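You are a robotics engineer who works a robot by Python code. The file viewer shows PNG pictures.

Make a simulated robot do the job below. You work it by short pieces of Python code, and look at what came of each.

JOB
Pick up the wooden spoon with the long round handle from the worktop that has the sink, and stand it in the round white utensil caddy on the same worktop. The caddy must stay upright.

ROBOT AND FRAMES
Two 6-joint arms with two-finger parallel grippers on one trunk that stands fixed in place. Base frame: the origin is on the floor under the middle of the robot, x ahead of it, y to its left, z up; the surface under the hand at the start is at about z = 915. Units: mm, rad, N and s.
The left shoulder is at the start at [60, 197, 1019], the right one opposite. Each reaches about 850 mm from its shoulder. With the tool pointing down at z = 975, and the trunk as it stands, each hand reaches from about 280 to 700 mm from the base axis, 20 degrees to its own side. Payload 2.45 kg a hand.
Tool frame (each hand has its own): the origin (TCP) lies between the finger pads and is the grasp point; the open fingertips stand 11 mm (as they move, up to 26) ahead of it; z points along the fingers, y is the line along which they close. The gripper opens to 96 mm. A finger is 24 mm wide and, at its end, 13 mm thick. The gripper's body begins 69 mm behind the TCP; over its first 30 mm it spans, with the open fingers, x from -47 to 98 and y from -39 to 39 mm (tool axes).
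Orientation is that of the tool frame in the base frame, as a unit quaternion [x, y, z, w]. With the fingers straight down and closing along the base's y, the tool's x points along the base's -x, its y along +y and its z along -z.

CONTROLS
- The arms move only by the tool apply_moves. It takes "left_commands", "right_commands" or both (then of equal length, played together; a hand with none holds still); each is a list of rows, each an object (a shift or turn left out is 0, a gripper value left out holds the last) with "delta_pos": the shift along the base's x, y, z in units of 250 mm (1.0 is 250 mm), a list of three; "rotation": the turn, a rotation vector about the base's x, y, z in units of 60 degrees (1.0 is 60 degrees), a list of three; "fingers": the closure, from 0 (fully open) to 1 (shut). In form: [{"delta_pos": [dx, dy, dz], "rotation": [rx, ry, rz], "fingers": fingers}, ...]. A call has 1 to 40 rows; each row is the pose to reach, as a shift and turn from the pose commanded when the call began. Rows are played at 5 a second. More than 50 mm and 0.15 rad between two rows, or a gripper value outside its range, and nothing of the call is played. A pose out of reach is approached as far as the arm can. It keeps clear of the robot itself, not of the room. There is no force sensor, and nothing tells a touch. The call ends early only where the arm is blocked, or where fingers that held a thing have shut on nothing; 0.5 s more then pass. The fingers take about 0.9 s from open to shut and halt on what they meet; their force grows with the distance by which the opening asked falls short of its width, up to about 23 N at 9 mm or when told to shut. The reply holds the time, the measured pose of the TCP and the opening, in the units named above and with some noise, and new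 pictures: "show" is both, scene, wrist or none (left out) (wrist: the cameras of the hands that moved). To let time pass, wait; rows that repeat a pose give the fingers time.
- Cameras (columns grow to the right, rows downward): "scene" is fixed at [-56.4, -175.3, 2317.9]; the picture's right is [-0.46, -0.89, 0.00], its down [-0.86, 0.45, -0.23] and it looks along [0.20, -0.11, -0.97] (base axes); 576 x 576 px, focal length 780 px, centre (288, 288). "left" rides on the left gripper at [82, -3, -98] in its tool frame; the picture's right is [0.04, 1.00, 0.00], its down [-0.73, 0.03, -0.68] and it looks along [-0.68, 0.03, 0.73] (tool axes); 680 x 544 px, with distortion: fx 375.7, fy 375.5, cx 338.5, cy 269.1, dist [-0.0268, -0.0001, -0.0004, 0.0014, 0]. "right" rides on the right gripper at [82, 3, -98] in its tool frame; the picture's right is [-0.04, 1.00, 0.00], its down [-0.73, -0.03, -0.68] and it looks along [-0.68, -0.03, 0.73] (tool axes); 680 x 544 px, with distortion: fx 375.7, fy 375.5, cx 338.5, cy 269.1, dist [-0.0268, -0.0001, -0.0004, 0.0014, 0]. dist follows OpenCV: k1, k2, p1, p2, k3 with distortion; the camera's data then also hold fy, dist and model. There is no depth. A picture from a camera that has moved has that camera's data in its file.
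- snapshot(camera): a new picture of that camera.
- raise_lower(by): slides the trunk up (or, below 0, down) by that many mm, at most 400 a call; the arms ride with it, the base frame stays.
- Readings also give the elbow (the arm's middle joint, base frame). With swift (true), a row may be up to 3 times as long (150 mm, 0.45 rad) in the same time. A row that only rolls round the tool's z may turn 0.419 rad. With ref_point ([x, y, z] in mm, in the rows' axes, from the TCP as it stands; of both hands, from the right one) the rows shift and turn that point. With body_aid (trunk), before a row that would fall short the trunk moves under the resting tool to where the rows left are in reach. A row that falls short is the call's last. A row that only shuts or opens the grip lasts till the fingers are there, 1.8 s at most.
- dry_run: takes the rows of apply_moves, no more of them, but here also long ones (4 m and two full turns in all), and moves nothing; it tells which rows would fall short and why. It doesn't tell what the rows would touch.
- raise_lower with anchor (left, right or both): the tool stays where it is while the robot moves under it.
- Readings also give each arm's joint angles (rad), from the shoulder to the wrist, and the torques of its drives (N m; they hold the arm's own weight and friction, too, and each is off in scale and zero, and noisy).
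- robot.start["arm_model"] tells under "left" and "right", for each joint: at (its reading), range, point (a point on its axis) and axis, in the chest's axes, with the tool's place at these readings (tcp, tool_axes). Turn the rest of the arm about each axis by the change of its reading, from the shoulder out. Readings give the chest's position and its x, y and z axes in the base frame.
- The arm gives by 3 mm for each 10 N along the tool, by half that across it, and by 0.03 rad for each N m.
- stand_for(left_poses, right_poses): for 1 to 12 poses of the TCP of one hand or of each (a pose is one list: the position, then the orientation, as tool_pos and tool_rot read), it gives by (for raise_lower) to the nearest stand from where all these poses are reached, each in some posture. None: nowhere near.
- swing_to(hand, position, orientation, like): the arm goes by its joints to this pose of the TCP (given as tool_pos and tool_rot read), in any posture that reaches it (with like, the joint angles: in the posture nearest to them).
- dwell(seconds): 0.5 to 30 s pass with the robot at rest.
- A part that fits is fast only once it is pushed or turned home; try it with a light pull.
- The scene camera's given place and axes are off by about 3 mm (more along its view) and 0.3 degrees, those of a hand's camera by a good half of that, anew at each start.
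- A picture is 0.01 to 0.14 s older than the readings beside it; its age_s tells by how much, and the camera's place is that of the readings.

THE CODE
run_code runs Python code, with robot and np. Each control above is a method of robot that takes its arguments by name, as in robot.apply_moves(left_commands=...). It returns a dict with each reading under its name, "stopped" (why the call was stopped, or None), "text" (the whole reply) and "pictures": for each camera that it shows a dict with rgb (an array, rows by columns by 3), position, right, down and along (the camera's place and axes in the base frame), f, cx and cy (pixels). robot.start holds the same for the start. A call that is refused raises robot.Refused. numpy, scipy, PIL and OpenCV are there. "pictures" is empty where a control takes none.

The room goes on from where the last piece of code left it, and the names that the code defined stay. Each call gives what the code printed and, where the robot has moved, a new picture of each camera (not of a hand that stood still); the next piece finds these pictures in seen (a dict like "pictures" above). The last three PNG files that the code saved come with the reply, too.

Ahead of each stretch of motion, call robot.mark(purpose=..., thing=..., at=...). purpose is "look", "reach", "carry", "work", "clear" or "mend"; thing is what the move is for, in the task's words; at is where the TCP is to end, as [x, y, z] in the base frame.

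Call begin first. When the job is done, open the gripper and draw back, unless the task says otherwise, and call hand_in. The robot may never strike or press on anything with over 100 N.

Request:
begin()

```text
The code runs in /workdir/runs/start0.
time_s: 0.0
left_tool_pos: [436.2, -40.6, 1199.9]
left_tool_rot: [0.0, 1.0, 0.0, 0.0]
left_opening: 96.1
left_joint angles: [-0.766, 0.693, 0.0, 0.78, -0.264, 1.904, 0.709]
left_joint torques: [-3.67, -10.08, 0.15, -4.12, 0.07, 0.0, 0.07]
left_elbow: [233.4, 122.0, 1294.5]
right_tool_pos: [68.7, -576.5, 1149.6]
right_tool_rot: [0.0, 1.0, 0.0, 0.0]
right_opening: 95.8
right_joint angles: [1.536, -0.175, 0.0, 1.412, -0.012, 1.553, -1.538]
right_joint torques: [0.12, -10.55, 0.55, -6.28, -0.03, 0.12, -0.01]
right_elbow: [59.4, -296.6, 1344.0]
trunk travel left (down, up): [-494.0, 96.0]
chest position: [0.5, -0.4, 1017.0]
chest axes: [[1.0, -0.0004, -0.0003], [0.0004, 1.0, 0.0], [0.0003, 0.0, 1.0]]
at 0 s; pictures: scene, right, left
```

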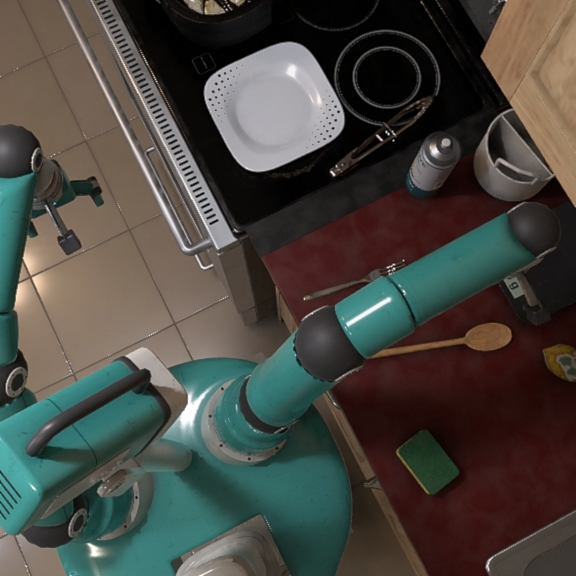

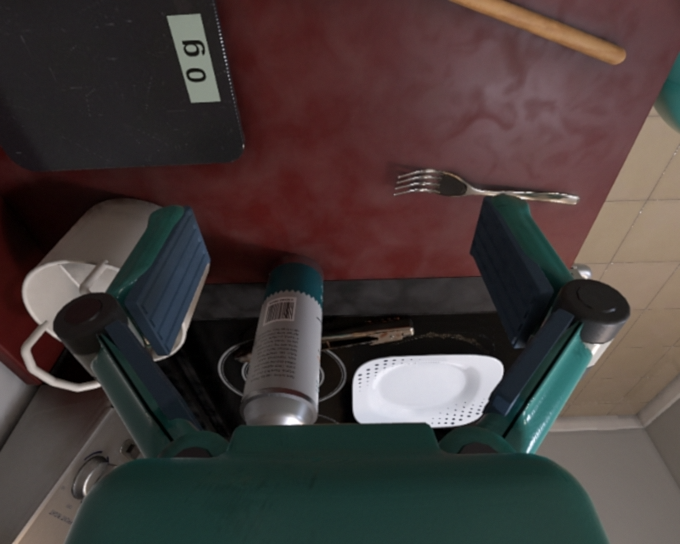

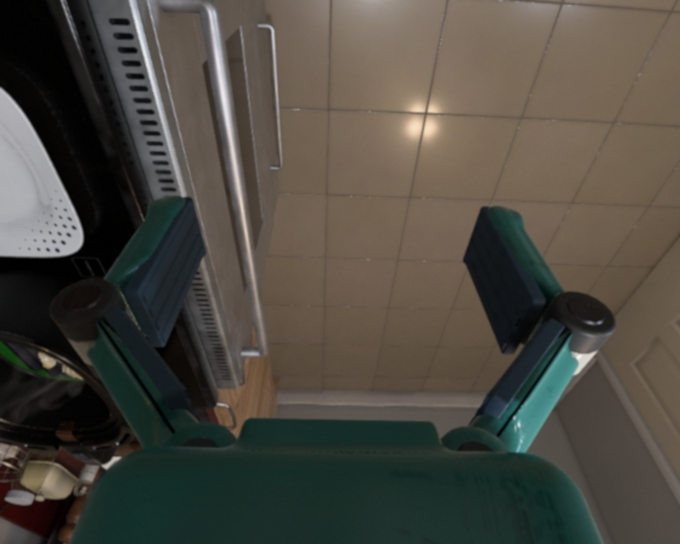

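```python
import numpy as np, cv2
from PIL import Image
S=robot.start
print(S.keys())
print(S['arm_model'])
for k,p in S['pictures'].items():
    print(k,{a:(b if a!='rgb' else b.shape) for a,b in p.items()})
P0=S['pictures']
def save(p,name,box=None,s=2):
    im=Image.fromarray(p['rgb'] if isinstance(p,dict) else p)
    if box: im=im.crop(box)
    im=im.resize((int(im.width*s),int(im.height*s)),Image.BICUBIC); im.save(name)
save(P0['scene'],'s.png',None,2)
save(P0['scene'],'s2.png',(396,70,576,250),6)
save(P0['right'],'r.png',None,2)
```

```text
dict_keys(['stopped', 'text', 'time_s', 'left_tool_pos', 'left_tool_rot', 'left_opening', 'left_joint angles', 'left_joint torques', 'left_elbow', 'right_tool_pos', 'right_tool_rot', 'right_opening', 'right_joint angles', 'right_joint torques', 'right_elbow', 'trunk travel left (down, up)', 'chest position', 'chest axes', 'pictures', 'arm_model'])
{'left': {'at': [-0.76603, 0.69377, 0.0, 0.78051, -0.26424, 1.90415, 0.7086], 'range': [[-2.25147, 2.25147], [-1.46608, 2.05949], [0.0, 0.0], [0.03491, 2.56563], [-2.86234, 2.86234], [-2.00713, 2.00713], [-3.00197, 3.00197]], 'point': [[59.7, 143.0, -147.0], [59.7, 197.2, 1.5], [105.9, 181.9, 89.3], [233.5, 120.5, 279.4], [296.5, 78.8, 341.7], [435.6, -40.5, 405.2], [435.6, -40.6, 335.2]], 'axis': [[-0.0003, 0.3429, 0.9394], [0.6934, 0.6769, -0.2469], [0.0, 0.0, 0.0], [0.6934, 0.6769, -0.2469], [-0.7172, 0.6151, -0.3275], [0.6511, 0.759, -0.0001], [-0.0001, 0.0002, 1.0]], 'slides': [False, False, False, False, False, False, False], 'tcp': [435.6, -40.6, 183.6], 'tool_axes': [[-1.0, 0.0005, -0.0001], [0.0005, 1.0, -0.0002], [0.0001, -0.0002, -1.0]]}, 'right': {'at': [1.53641, -0.17401, 0.0, 1.41197, -0.01169, 1.55369, -1.53833], 'range': [[-2.25147, 2.25147], [-1.46608, 2.05949], [0.0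, 0.0], [0.03491, 2.56563], [-2.86234, 2.86234], [-2.00713, 2.00713], [-3.00197, 3.00197]], 'point': [[59.7, -142.9, -147.0], [59.7, -197.2, 1.5], [59.1, -214.7, 100.4], [58.8, -290.7, 324.9], [61.3, -382.5, 358.9], [67.6, -576.3, 355.6], [67.7, -576.3, 285.6]], 'axis': [[0.0003, 0.3429, -0.9394], [0.9994, 0.0323, 0.0121], [0.0, 0.0, 0.0], [0.9994, 0.0323, 0.0121], [0.0325, -0.9993, -0.0168], [0.9995, 0.0325, 0.0003], [0.0003, -0.0003, -1.0]], 'slides': [False, False, False, False, False, False, False], 'tcp': [67.7, -576.4, 134.0], 'tool_axes': [[-1.0, 0.0, -0.0003], [0.0, 1.0, -0.0003], [0.0003, -0.0003, -1.0]]}}
scene {'position': array([ -56.4, -175.3, 2317.9]), 'right': array([-0.4622, -0.8868,  0.    ]), 'down': array([-0.863 ,  0.4498, -0.2301]), 'along': array([ 0.2041, -0.1063, -0.9732]), 'f': 780.2, 'cx': 288.0, 'cy': 288.0, 'age_s': 0.029, 'rgb': (576, 576, 3)}
right {'position': array([ -12.7, -575.1, 1249.1]), 'right': array([ 4.060e-02,  9.992e-01, -4.000e-04]), 'down': array([ 0.7342, -0.0297,  0.6783]), 'along': array([ 0.6777, -0.0279, -0.7348]), 'f': 375.7, 'cx': 338.5, 'cy': 269.1, 'fy': 375.5, 'dist': array([-0.0268, -0.0001, -0.0004,  0.0014,  0.    ]), 'model': 'radial', 'age_s': 0.024, 'rgb': (544, 680, 3)}
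left {'position': array([ 354.7,  -43.8, 1299. ]), 'right': array([-0.0389,  0.9992,  0.0011]), 'down': array([0.7344, 0.0279, 0.6781]), 'along': array([ 0.6775,  0.0272, -0.735 ]), 'f': 375.7, 'cx': 338.5, 'cy': 269.1, 'fy': 375.5, 'dist': array([-0.0268, -0.0001, -0.0004,  0.0014,  0.    ]), 'model': 'radial', 'age_s': 0.029, 'rgb': (544, 680, 3)}
at 0 s; pictures: s.png, s2.png, r.png
```

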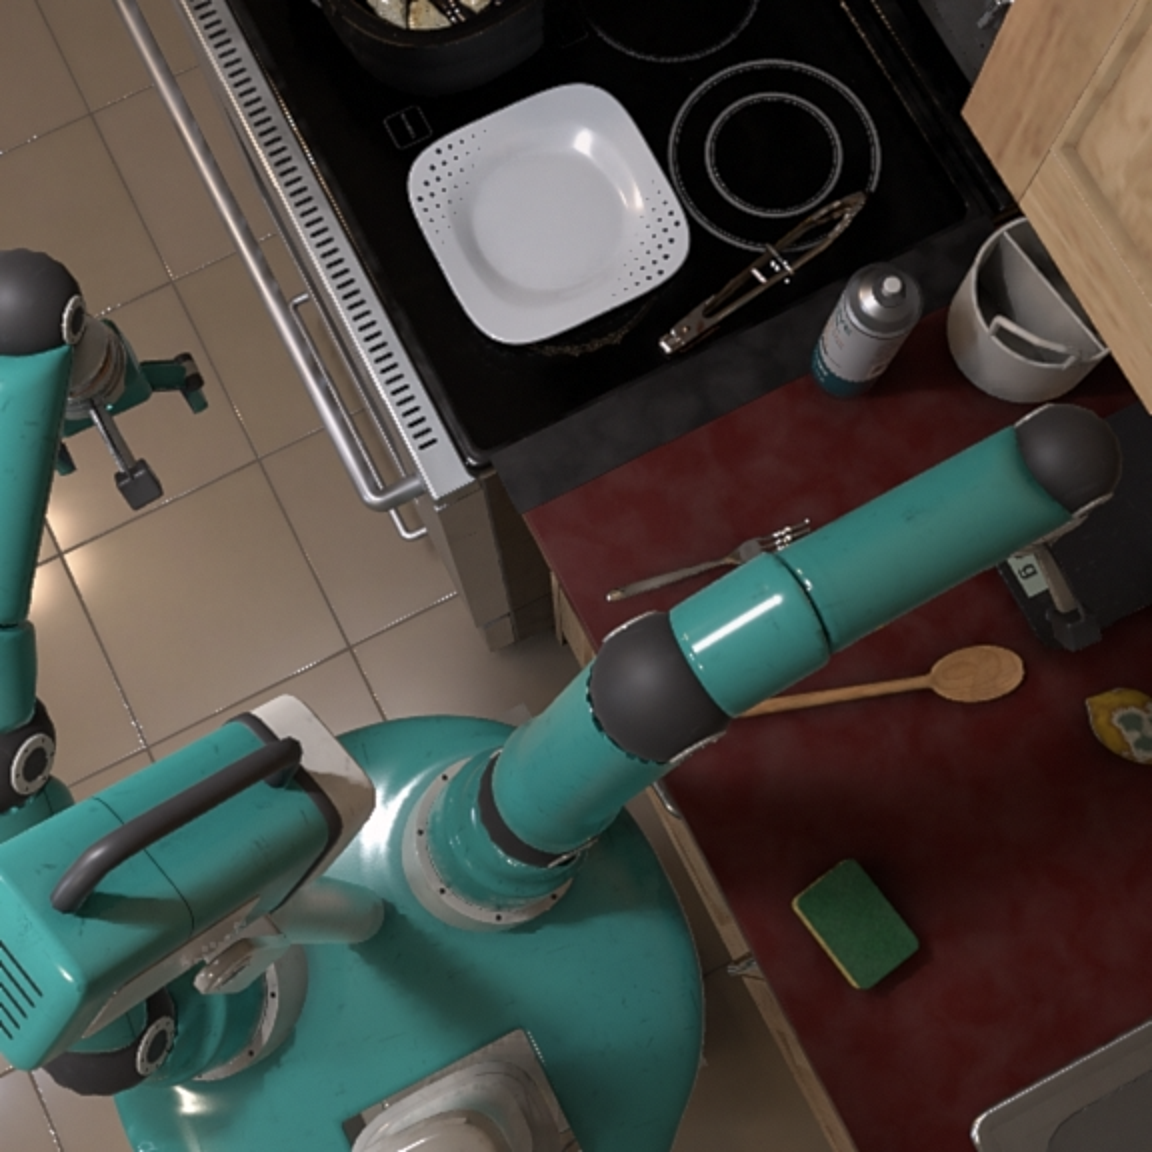

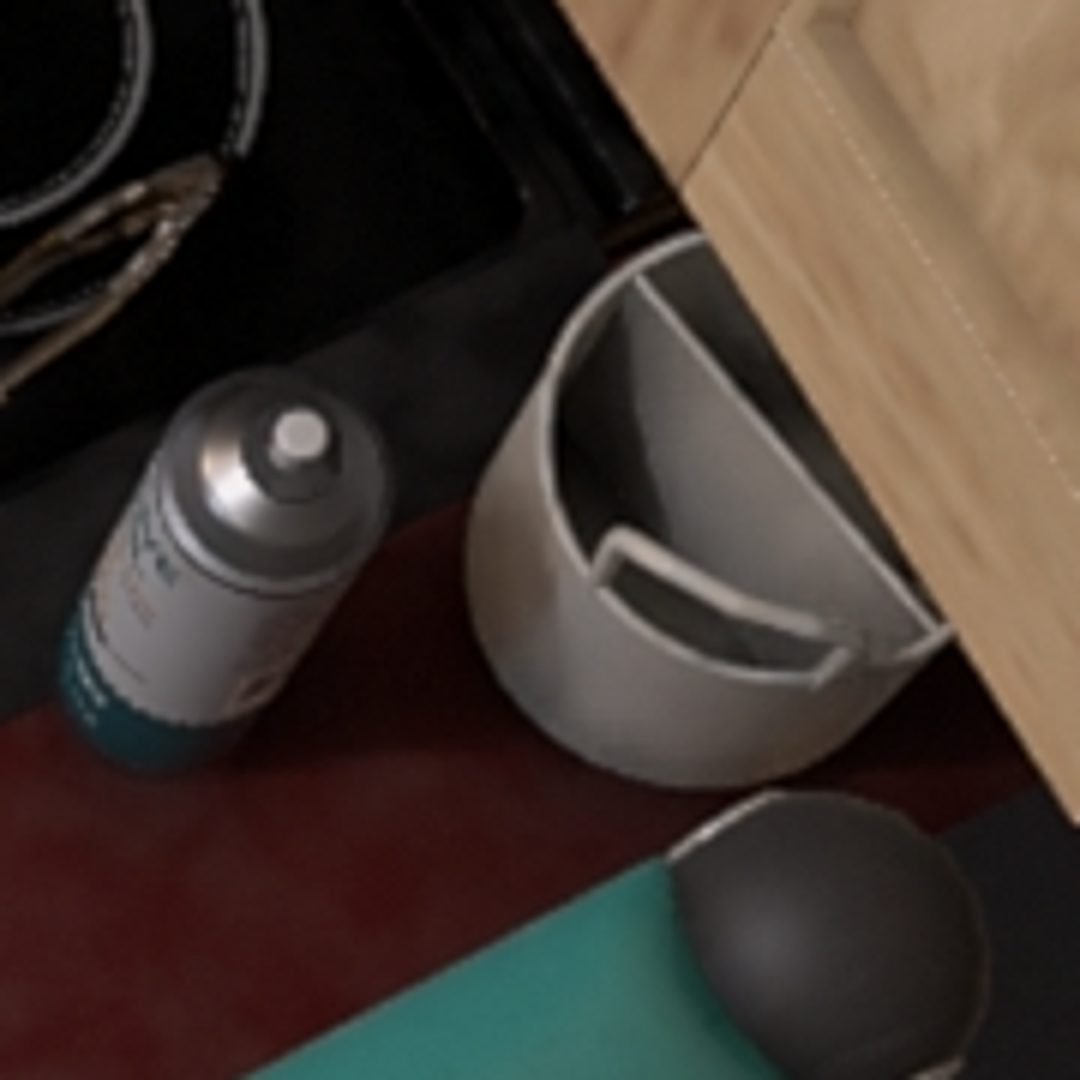

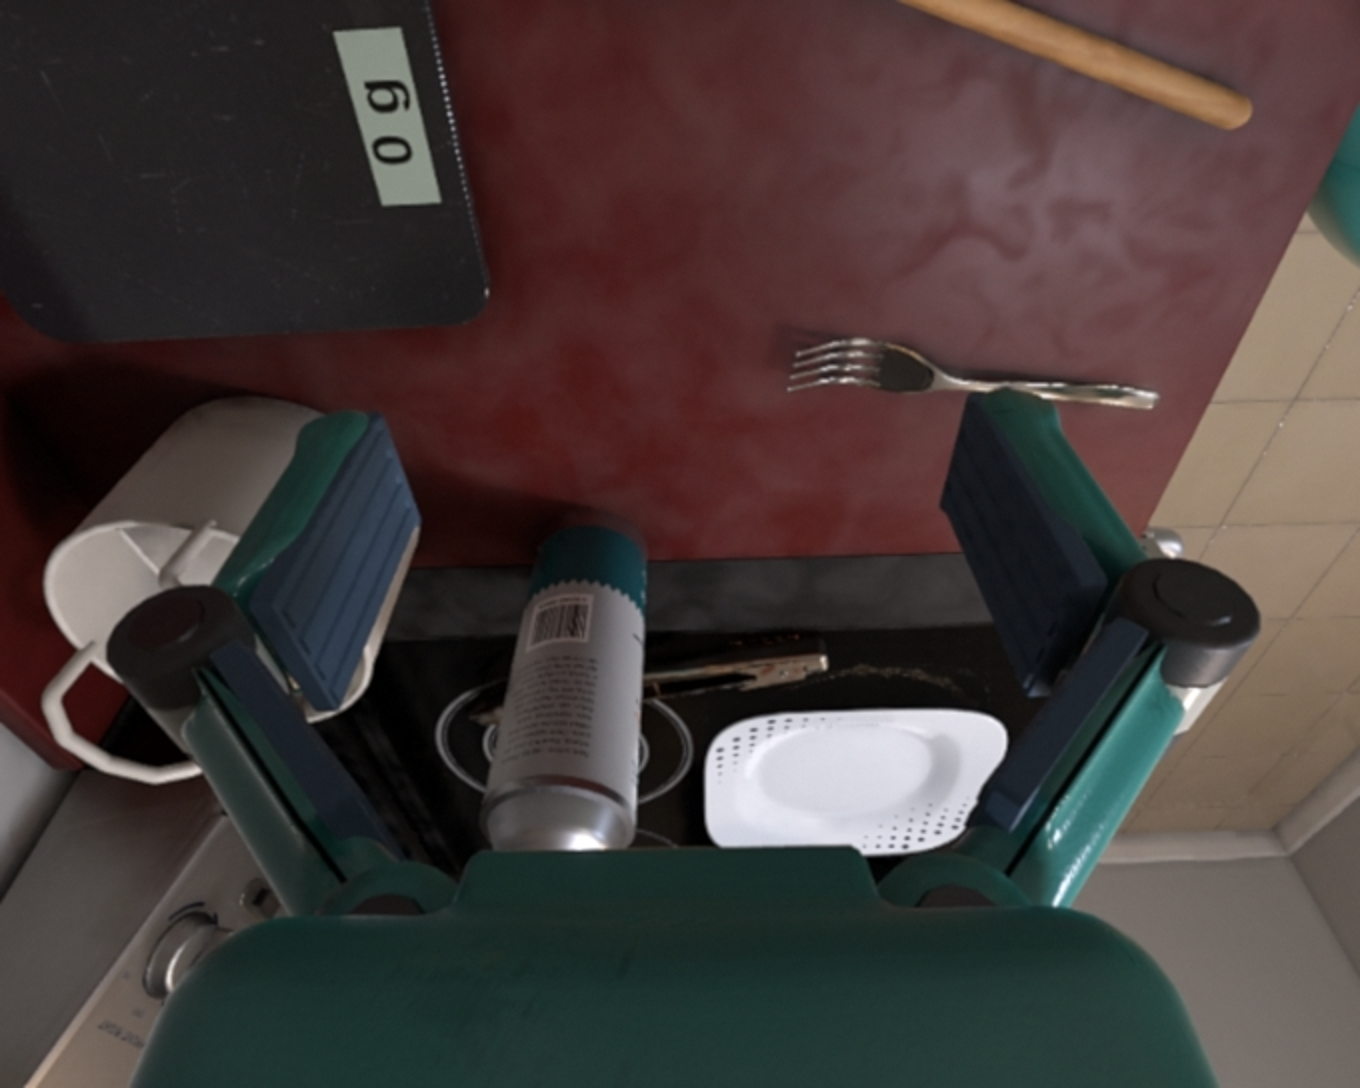

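```python
from scipy.spatial.transform import Rotation as R, Slerp
np.set_printoptions(precision=1,suppress=True)
def K(p): return np.array([[p['f'],0,p['cx']],[0,p.get('fy',p['f']),p['cy']],[0,0,1.]])
def ray(p,u,v):
    if 'dist' in p:
        x,y=cv2.undistortPoints(np.array([[[u,v]]],float),K(p),np.array(p['dist'],float))[0,0]
    else: x,y=(u-p['cx'])/p['f'],(v-p['cy'])/p['f']
    d=x*np.array(p['right'])+y*np.array(p['down'])+np.array(p['along'])
    return np.array(p['position'],float),d/np.linalg.norm(d)
def onz(p,u,v,z):
    o,d=ray(p,u,v); return o+d*(z-o[2])/d[2]
def proj(p,X):
    X=np.atleast_2d(X).astype(float)-p['position']
    C=X@np.array([p['right'],p['down'],p['along']]).T
    uv,_=cv2.projectPoints(C,np.zeros(3),np.zeros(3),K(p),np.array(p.get('dist',np.zeros(5)),float))
    return uv[:,0]
def tri(*obs):
    A=np.zeros((3,3));b=np.zeros(3);rs=[]
    for p,u,v in obs:
        o,d=ray(p,u,v);M=np.eye(3)-np.outer(d,d);A+=M;b+=M@o;rs.append((M,o))
    X=np.linalg.solve(A,b);return X,[round(float(np.linalg.norm(M@(X-o))),1) for M,o in rs]
sc,rr=P0['scene'],P0['right']
print('fork end',tri((sc,304.5,298),(rr,579,200)))
print('counter corner',tri((sc,262,257),(rr,569,275)),onz(sc,262,257,915))
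print('spoon tip',onz(sc,512,334.5,925),'neck',onz(sc,466,341,922),'handle',onz(sc,380,354,922))
print('handle end',onz(rr,624,57,922),onz(rr,480,2,922))
print('bowl sides',onz(sc,488,322.5,925),onz(sc,492,351,925))
print('div end near',tri((sc,396+935/6,70+640/6),(rr,61,264)))
print('handle root near',tri((sc,396+820/6,70+683/6),(rr,106,262)))
print('handle top near',tri((sc,396+850/6,70+640/6),(rr,84,289)))
print('can',onz(sc,396+300/6,70+435/6,1110),onz(sc,423,182,915))
print('scale corner',onz(rr,243,155,935),onz(rr,30,170,935))
print('lemon',onz(sc,562,362,940),'sponge',onz(sc,428,462,940))
for z in (1350,1400,1450): print('cab',onz(sc,482,57,z),onz(sc,509.5,101,z),onz(sc,576,208,z))
save(rr,'r.png',(0,180,240,420),5)
save(sc,'s2.png',(446,0,576,220),5)
```

```text
fork end (array([ 201.9, -343.7,  928. ]), [3.0, 3.0])
counter corner (array([ 309.3, -311.2,  924.2]), [1.4, 1.4]) [ 312.9 -313.   915. ]
spoon tip [ -28.2 -646.8  925. ] neck [   0.1 -567.8  922. ] handle [  51.3 -418.3  922. ]
handle end [  70.1 -353.1  922. ] [  30.7 -474.9  922. ]
bowl sides [  10.8 -619.7  925. ] [ -37.4 -599.2  925. ]
div end near (array([ 182.3, -820.7, 1019.4]), [4.7, 4.7])
handle root near (array([ 186.9, -785.7, 1014.1]), [4.6, 4.6])
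handle top near (array([ 187.6, -787.3, 1045.5]), [2.8, 2.8])
can [ 296.  -655.4 1110. ] [ 303.1 -653.2  915. ]
scale corner [ 135.1 -666.6  935. ] [ 139.8 -869.8  935. ]
lemon [-111.9 -694.7  940. ] sponge [-152.3 -397.4  940. ]
cab [ 312.2 -667.2 1350. ] [ 238.5 -666.5 1350. ] [  67.9 -664.3 1350. ]
cab [ 293.2 -641.8 1400. ] [ 223.3 -641.1 1400. ] [  61.5 -639.1 1400. ]
cab [ 274.1 -616.4 1450. ] [ 208.  -615.7 1450. ] [  55.1 -613.8 1450. ]
at 0 s; pictures: r.png, s2.png
```

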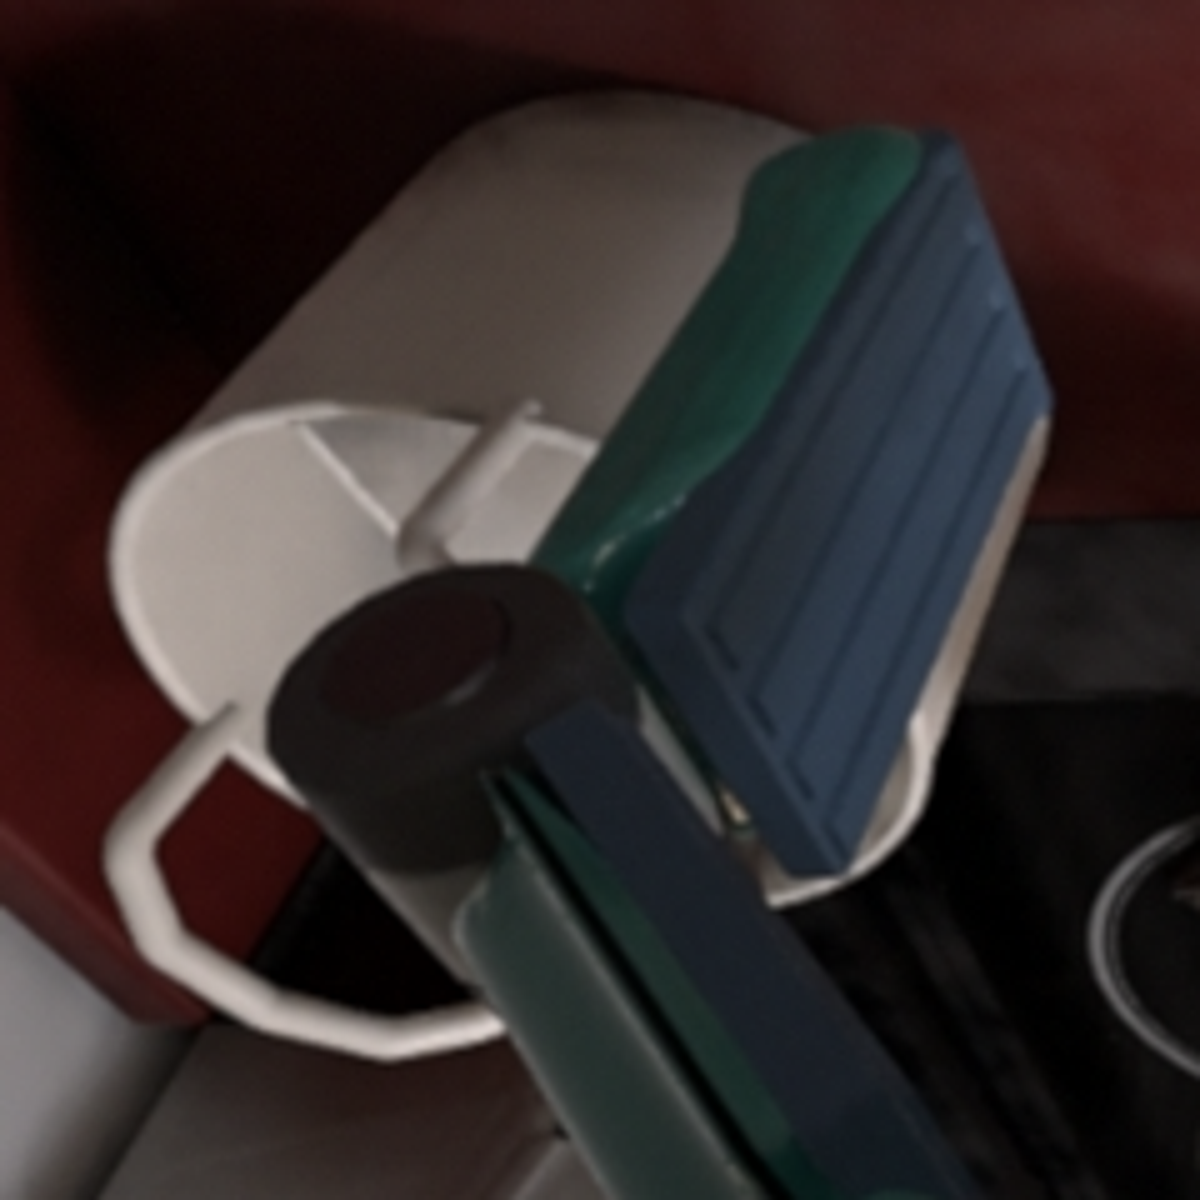

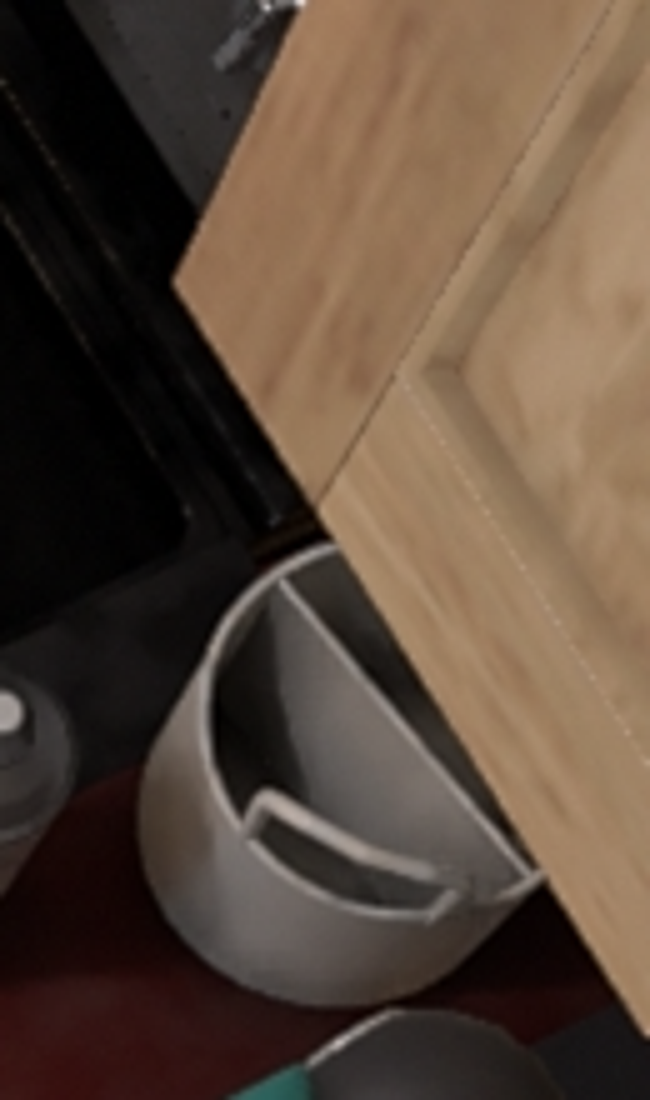

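```python
from scipy.optimize import least_squares
rim_s=[(396+u/6-.5,70+v/6-.5) for u,v in [(700,237),(640,262),(590,305),(558,360),(546,430),(555,510),(580,565),(650,640),(720,672),(780,677),(900,658),(945,632)]]
rim_r=[(u/5-.5,180+v/5-.5) for u,v in [(590,448),(470,420),(330,408),(240,420),(160,465),(120,550),(140,640),(190,710),(290,790),(790,897),(870,860),(915,800),(920,730)]]
bot_s=[(396+u/6-.5,70+v/6-.5) for u,v in [(467,580),(490,665),(550,735),(630,778),(720,790),(800,770),(850,735)]]
bot_r=[(u/5-.5,180+v/5-.5) for u,v in [(480,122),(550,97),(630,90),(720,102),(800,130)]]
def fitc(obs,x0):
    def f(x): return [np.linalg.norm(onz(p,u,v,x[2])[:2]-x[:2])-x[3] for p,pts in obs for u,v in pts]
    r=least_squares(f,x0);return r.x,np.std(r.fun)
print('rim',fitc([(sc,rim_s),(rr,rim_r)],[250,-810,1015,75]))
print('bot',fitc([(sc,bot_s),(rr,bot_r)],[250,-810,915,75]))
for z in (1015,1025): print('divider',onz(sc,396+638/6-.5,70+277/6-.5,z),onz(sc,396+932/6-.5,70+634/6-.5,z),'handle roots',onz(sc,396+595/6-.5,70+585/6-.5,z),onz(sc,396+822/6-.5,70+677/6-.5,z))
AM=S['arm_model']['right']
def fk(q,chest=np.array([0.5,-0.4,1017.])):
    T=np.eye(4);pts=[]
    for i in range(7):
        a=np.array(AM['axis'][i]);p=np.array(AM['point'][i])
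        pts.append(T[:3,:3]@p+T[:3,3]+chest)
        if i==2: continue
        M=np.eye(4);Rm=R.from_rotvec(a/np.linalg.norm(a)*(q[i]-AM['at'][i])).as_matrix();M[:3,:3]=Rm;M[:3,3]=p-Rm@p;T=T@M
    return T[:3,:3]@np.array(AM['tcp'])+T[:3,3]+chest,R.from_matrix(T[:3,:3]@np.array(AM['tool_axes']).T),np.array(pts)
def ik(pos,rot,q0,chest=np.array([0.5,-0.4,1017.])):
    def f(x):
        p,r,_=fk(np.insert(x,2,0),chest);return np.r_[(p-pos)/200,(r*rot.inv()).as_rotvec()]
    r=least_squares(f,np.delete(q0,2));return np.insert(r.x,2,0),np.linalg.norm(r.fun)
def ori(az,pitch):
    # az: heading (deg) of tool x when fingers are down; pitch: fingers raised toward that heading
    h=np.array([np.cos(np.radians(az)),np.sin(np.radians(az)),0]);c,s=np.cos(np.radians(pitch)),np.sin(np.radians(pitch))
    x=c*h+s*np.array([0,0,1.]);z=s*h-c*np.array([0,0,1.]);return R.from_matrix(np.array([x,np.cross(z,x),z]).T)
np.set_printoptions(precision=2,suppress=True,linewidth=200)
for az0 in (-108,72):
  q=np.array(S['right_joint angles'])
  for pos,o in [([11,-534,1040],ori(az0,0)),([11,-534,942],ori(az0,0)),([100,-620,1150],ori(az0+12,25*np.sign(-az0))),([260,-850,1200],ori(az0+26,55*np.sign(-az0))),([260,-840,1085],ori(az0+26,60*np.sign(-az0)))]:
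    q,e=ik(np.array(pos),o,q);print(pos,q,round(e,4),fk(q)[2][[3,5]].ravel())
```

```text
rim (array([ 253.1, -811.3, 1019.5,   71.2]), np.float64(2.506354852175896))
bot (array([ 251.5, -813.6,  916.7,   68.1]), np.float64(1.2118830661603344))
divider [ 322.2 -809.1 1015. ] [ 183.7 -826.9 1015. ] handle roots [ 243.1 -746.4 1015. ] [ 187.2 -790.9 1015. ]
divider [ 319.3 -804.3 1025. ] [ 181.8 -821.9 1025. ] handle roots [ 240.8 -742.  1025. ] [ 185.3 -786.2 1025. ]
[11, -534, 1040] [ 1.78 -0.25  0.    1.91  0.08  1.14 -3.06] 0.0 [  70.3  -266.34 1347.9    10.88 -533.94 1261.6 ]
[11, -534, 942] [ 1.75 -0.12  0.    2.11  0.09  0.8  -3.06] 0.0 [  60.77 -309.5  1336.01   10.88 -533.94 1163.6 ]
[100, -620, 1150] [ 1.32 -0.31  0.    1.67 -0.25  1.04 -2.74] 0.0 [  43.01 -247.31 1351.01  109.67 -526.85 1350.84]
[260, -850, 1200] [ 1.09  0.29  0.    0.89 -0.52  0.74 -2.69] 0.0 [ 120.01 -412.93 1270.26  234.62 -670.26 1327.11]
[260, -840, 1085] [ 1.13  0.25  0.    1.43 -1.33  0.33 -1.82] 0.0 [ 109.91 -404.27 1279.54  233.24 -649.98 1195.83]
[11, -534, 1040] [ 1.78 -0.25  0.    1.91  0.08  1.14  0.09] 0.0 [  70.26 -266.43 1347.88   10.96 -534.06 1261.6 ]
[11, -534, 942] [ 1.75 -0.12  0.    2.11  0.09  0.8   0.08] 0.0 [  60.75 -309.57 1335.98   10.96 -534.06 1163.6 ]
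[100, -620, 1150] [ 1.32 -0.31  0.    1.67 -0.25  1.04  0.41] 0.0 [  43.01 -247.43 1351.    109.77 -526.94 1350.88]
[260, -850, 1200] [ 1.09  0.29  0.    0.89 -0.52  0.74  0.45] 0.0 [ 120.11 -413.01 1270.17  234.74 -670.3  1327.18]
[260, -840, 1085] [ 1.13  0.25  0.    1.43 -1.33  0.33  1.32] 0.0 [ 109.96 -404.3  1279.51  233.35 -650.01 1195.91]
at 0 s; pictures: none, as the robot has not moved
```

```python
def rows_for(p0,r0,poses,f=None):
    out=[]
    for i,(p,r) in enumerate(poses):
        d={'delta_pos':[float(v) for v in (np.array(p)-p0)/250],'rotation':[float(v) for v in (r*r0.inv()).as_rotvec()/np.radians(60)]}
        if f is not None: d['fingers']=float(f[i] if hasattr(f,'__len__') else f)
        out.append(d)
    return out
cp=np.array(S['right_tool_pos']);cr=R.from_quat(S['right_tool_rot'])
q0=np.array(S['right_joint angles'])
for az,lean,pit in [(-108,0,0),(-108,5,0),(-108,-5,0),(-106,5,0),(-106,-5,0),(-104,0,0),(-102,0,0),(-100,0,0),(-108,0,-8)]:
    o=ori(az,pit)*R.from_euler('x',lean,degrees=True)
    q,e=ik(np.array([13,-530,943]),o,q0)
    d=robot.dry_run(right_commands=rows_for(cp,cr,[([13,-530,1020],o),([13,-530,943],o)]))
    print(az,lean,pit,q,d['text'][:260].replace('\n',' '))
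```

```text
-108 0 0 [ 1.75 -0.13  0.    2.13  0.08  0.8  -3.05] right hand would fall short: row 1, 2 (row 1: joint 6 at its end (1 is at the shoulder); short by 4.0 mm and 0.035 rad; no clear posture reaches the last pose from here; it does with the tool turned by [-0.087, -0.244, 0.0] rad about the base axes; with body_a
-108 5 0 [ 1.82 -0.13  0.    2.14  0.24  0.8  -3.23] right hand would fall short: row 1, 2 (row 1: joint 6 at its end (1 is at the shoulder); short by 15.0 mm and 0.122 rad; the last pose is in reach with the trunk moved by 50.0 mm; with body_aid the robot looks for a place from which the rows are in reach)
-108 -5 0 [ 1.68 -0.12  0.    2.11 -0.07  0.82 -2.88] every row is in reach
-106 5 0 [ 1.82 -0.13  0.    2.13  0.24  0.81 -3.26] right hand would fall short: row 1, 2 (row 1: joint 6 at its end (1 is at the shoulder); short by 17.0 mm and 0.14 rad; another posture of the arm reaches the last pose; with body_aid the robot looks for a place from which the rows are in reach)
-106 -5 0 [ 1.68 -0.12  0.    2.12 -0.07  0.82 -2.92] every row is in reach
-104 0 0 [ 1.75 -0.13  0.    2.13  0.08  0.8  -3.12] right hand would fall short: row 1, 2 (row 1: joint 6 at its end (1 is at the shoulder); short by 10.0 mm and 0.087 rad; no clear posture reaches the last pose from here; it does with the tool turned by [-0.07, -0.262, 0.0] rad about the base axes; with body_a
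-102 0 0 [ 1.75 -0.13  0.    2.13  0.08  0.8  -3.16] right hand would fall short: row 1, 2 (row 1: joint 6 at its end (1 is at the shoulder); short by 12.0 mm and 0.105 rad; no clear posture reaches the last pose from here; it does with the tool turned by [-0.052, -0.262, 0.0] rad about the base axes; with body_
-100 0 0 [ 1.75 -0.13  0.    2.13  0.08  0.8  -3.19] right hand would fall short: row 1, 2 (row 1: joint 6 at its end (1 is at the shoulder); short by 15.0 mm and 0.14 rad; no clear posture reaches the last pose from here; it does with the tool turned by [-0.052, -0.262, 0.0] rad about the base axes; with body_a
-108 0 -8 [ 1.76 -0.05  0.    2.01  0.1   0.97 -3.08] right hand would fall short: row 1, 2 (row 1: joint 6 at its end (1 is at the shoulder); short by 6.0 mm and 0.052 rad; no clear posture reaches the last pose from here; it does with the tool turned by [-0.087, -0.244, -0.035] rad about the base axes; with bod
at 0 s; pictures: scene
```

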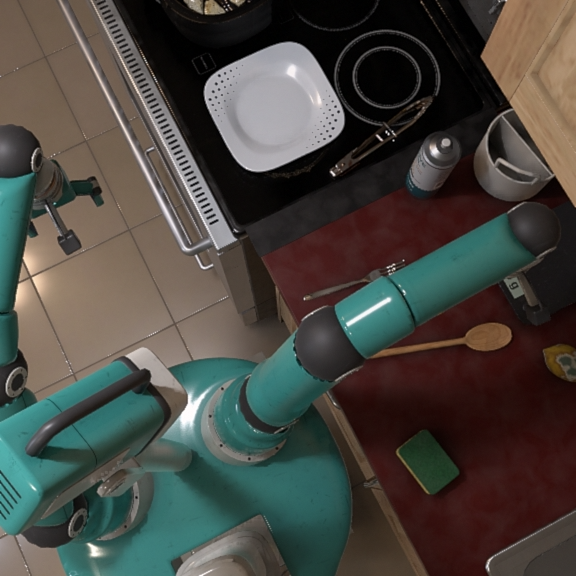

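```python
from scipy.interpolate import CubicSpline, PchipInterpolator
cf=0.0
def plan(way,step=36,rstep=0.125,nmin=3):
    P=np.array([cp]+[w[0] for w in way],float);Rs=R.concatenate([cr]+[w[1] for w in way])
    d=[max(np.linalg.norm(P[i+1]-P[i])/step,(Rs[i+1]*Rs[i].inv()).magnitude()/rstep,1e-3) for i in range(len(way))]
    t=np.r_[0,np.cumsum(d)];sp=PchipInterpolator(t,P);sl=Slerp(t,Rs)
    n=max(nmin,int(np.ceil(t[-1]))+1)
    w=np.ones(n);w[0]=w[-1]=0.5
    s=np.clip(np.cumsum(w)/w.sum()*t[-1],0,t[-1])
    return [(sp(x),sl(x)) for x in s]
def go(poses,f=None,show='both',dry=False):
    global cp,cr,cf
    fs=None if f is None else (f if hasattr(f,'__len__') else np.linspace(cf,f,len(poses)+1)[1:])
    rows=rows_for(cp,cr,poses,fs)
    if dry: return robot.dry_run(right_commands=rows)['text']
    r=robot.apply_moves(right_commands=rows,show=show)
    if r['stopped'] is None: cp,cr=np.array(poses[-1][0],float),poses[-1][1]
    else: cp,cr=np.array(r['right_tool_pos']),R.from_quat(r['right_tool_rot'])
    if fs is not None: cf=fs[-1]
    print(r['stopped'],{k:v for k,v in r.items() if k.startswith('right') or k in('time_s','chest position')})
    return r
og=ori(-109,0)*R.from_euler('x',-3,degrees=True)
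pl=plan([([16,-531,1005],og)])
t=go(pl,0.5,dry=True);print(len(pl),t)
if 'every row' in t:
    robot.mark(purpose='reach',thing='wooden spoon',at=[13,-530,943])
    r1=go(pl,0.5);P1=r1['pictures'];save(P1['right'],'r.png',None,2)
```

```text
11 every row is in reach
None {'time_s': 3.3, 'right_tool_pos': [17.2, -531.0, 1004.6], 'right_tool_rot': [-0.581, 0.813, 0.021, -0.016], 'right_opening': 48.5, 'right_joint angles': [1.705, -0.225, 0.0, 1.995, -0.005, 1.033, -2.936], 'right_joint torques': [-0.07, -9.59, 0.43, -5.76, -0.11, 0.18, 0.01], 'right_elbow': [67.1, -270.3, 1347.7], "right joints allow a turn about the tool's z of": [5.934, 0.0], 'chest position': [0.5, -0.4, 1017.0]}
at 3 s; pictures: scene, right, r.png
```

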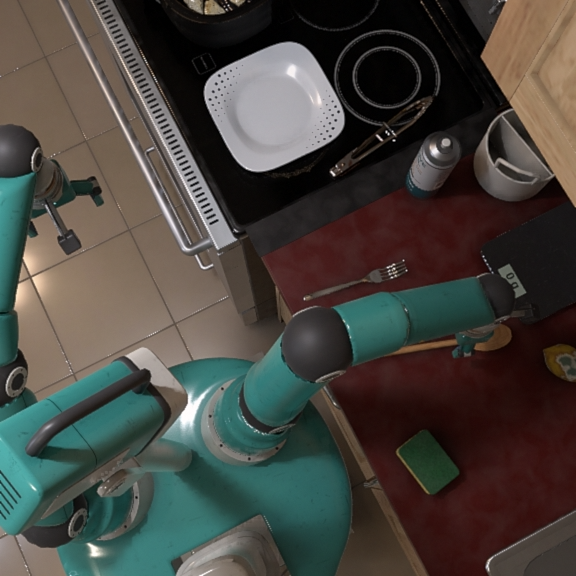

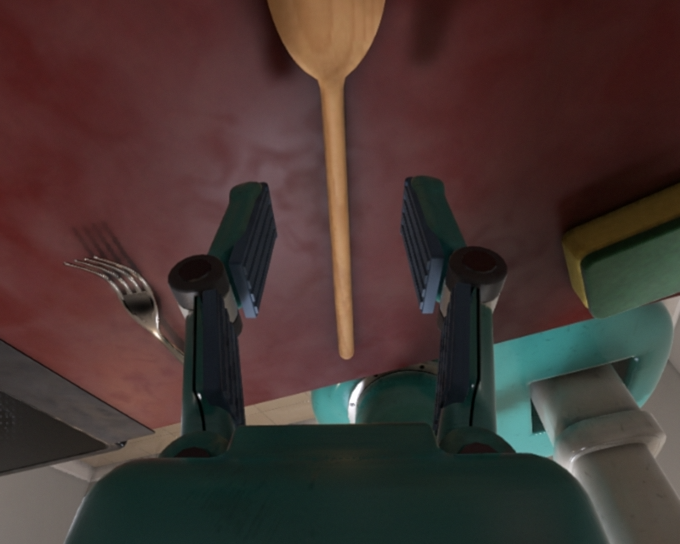

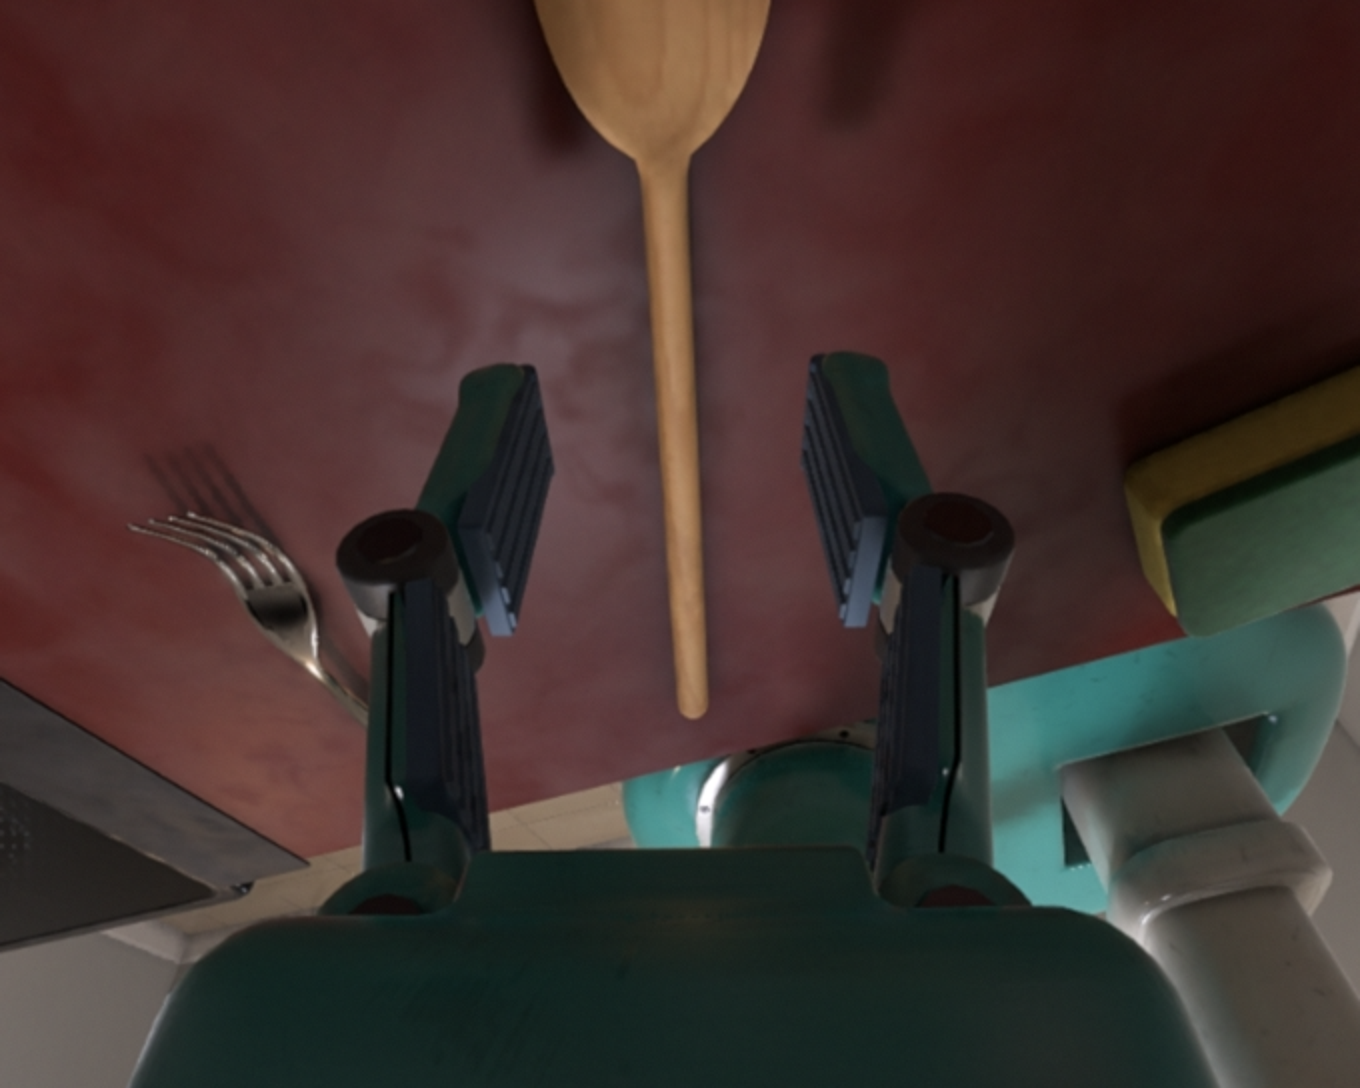

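```python
h1=P1['right']
print('handle end',tri((h1,346.3,353.5),(rr,619,56)))
print('counter corner',tri((h1,154.5,431.5),(rr,569,275)),tri((h1,154.5,431.5),(sc,262,257)))
print('neck',tri((h1,331.5,80),(sc,465.5,340.5)))
print('tine',tri((h1,64,263),(rr,393,194.5)),tri((h1,94,257),(rr,398,175)))
for z in (918,921,924):
    print(z,[onz(h1,u,v,z)[:2] for u,v in [(331.8,90),(337.3,200),(343,300),(346.3,353.5)]],'w',np.linalg.norm(onz(h1,323.5,125,z)-onz(h1,345.5,125,z)),np.linalg.norm(onz(h1,337,325,z)-onz(h1,353.3,325,z)))
# fingertip reach: inner near corner of the pads on plane x_tool=12
Rt=R.from_quat(r1['right_tool_rot']);pt=np.array(r1['right_tool_pos'])
for u,v,y in [(267,183,-24.2),(277,233,-24.2),(405,179,24.2),(401,228,24.2)]:
    o,d=ray(h1,u,v);o=Rt.inv().apply(o-pt);d=Rt.inv().apply(d);print(o+d*(y-o[1])/d[1])
```

```text
handle end (array([  69.66, -358.88,  923.87]), [0.9, 0.9])
counter corner (array([ 311.23, -306.45,  919.72]), [1.2, 1.2]) (array([ 308.91, -310.58,  922.17]), [2.6, 2.6])
neck (array([   1.56, -563.09,  937.88]), [0.9, 0.9])
tine (array([ 178.71, -531.8 ,  939.97]), [0.5, 0.5]) (array([ 157.63, -529.03,  941.86]), [1.0, 1.0])
918 [array([   5.33, -553.5 ]), array([  24.84, -496.08]), array([  51.87, -415.08]), array([  73.08, -350.91])] w 11.04394202259593 12.864864923883829
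921 [array([   5.1 , -554.39]), array([  24.3 , -497.89]), array([  50.89, -418.2 ]), array([  71.76, -355.05])] w 10.866766482126499 12.658476716548806
924 [array([   4.87, -555.28]), array([  23.75, -499.7 ]), array([  49.91, -421.31]), array([  70.45, -359.19])] w 10.689590941657032 12.452088509213779
[ 13.25 -24.2   22.48]
[-10.62 -24.2   23.57]
[19.79 24.2  10.29]
[ 0.46 24.2   9.48]
at 3 s; pictures: none, as the robot has not moved
```

```python
robot.mark(purpose='reach',thing='wooden spoon',at=[13.5,-531.3,942.5])
pl=plan([([13.5,-531.3,942.5],og)],step=22)
fs=list(np.linspace(0.5,0.62,len(pl)))+[1.0]
r2=go(pl+[pl[-1]],fs);P2=r2['pictures'];save(P2['right'],'r.png',None,2)
```

```text
None {'time_s': 5.2, 'right_tool_pos': [12.1, -530.5, 943.7], 'right_tool_rot': [-0.581, 0.813, 0.022, -0.015], 'right_opening': 11.4, 'right_joint angles': [1.705, -0.126, 0.0, 2.11, -0.007, 0.822, -2.934], 'right_joint torques': [0.33, -10.64, 0.63, -4.79, -0.06, 0.09, 0.01], 'right_elbow': [62.0, -303.6, 1337.7], "right joints allow a turn about the tool's z of": [5.934, 0.0], 'chest position': [0.5, -0.4, 1017.0]}
at 5 s; pictures: scene, right, r.png
```

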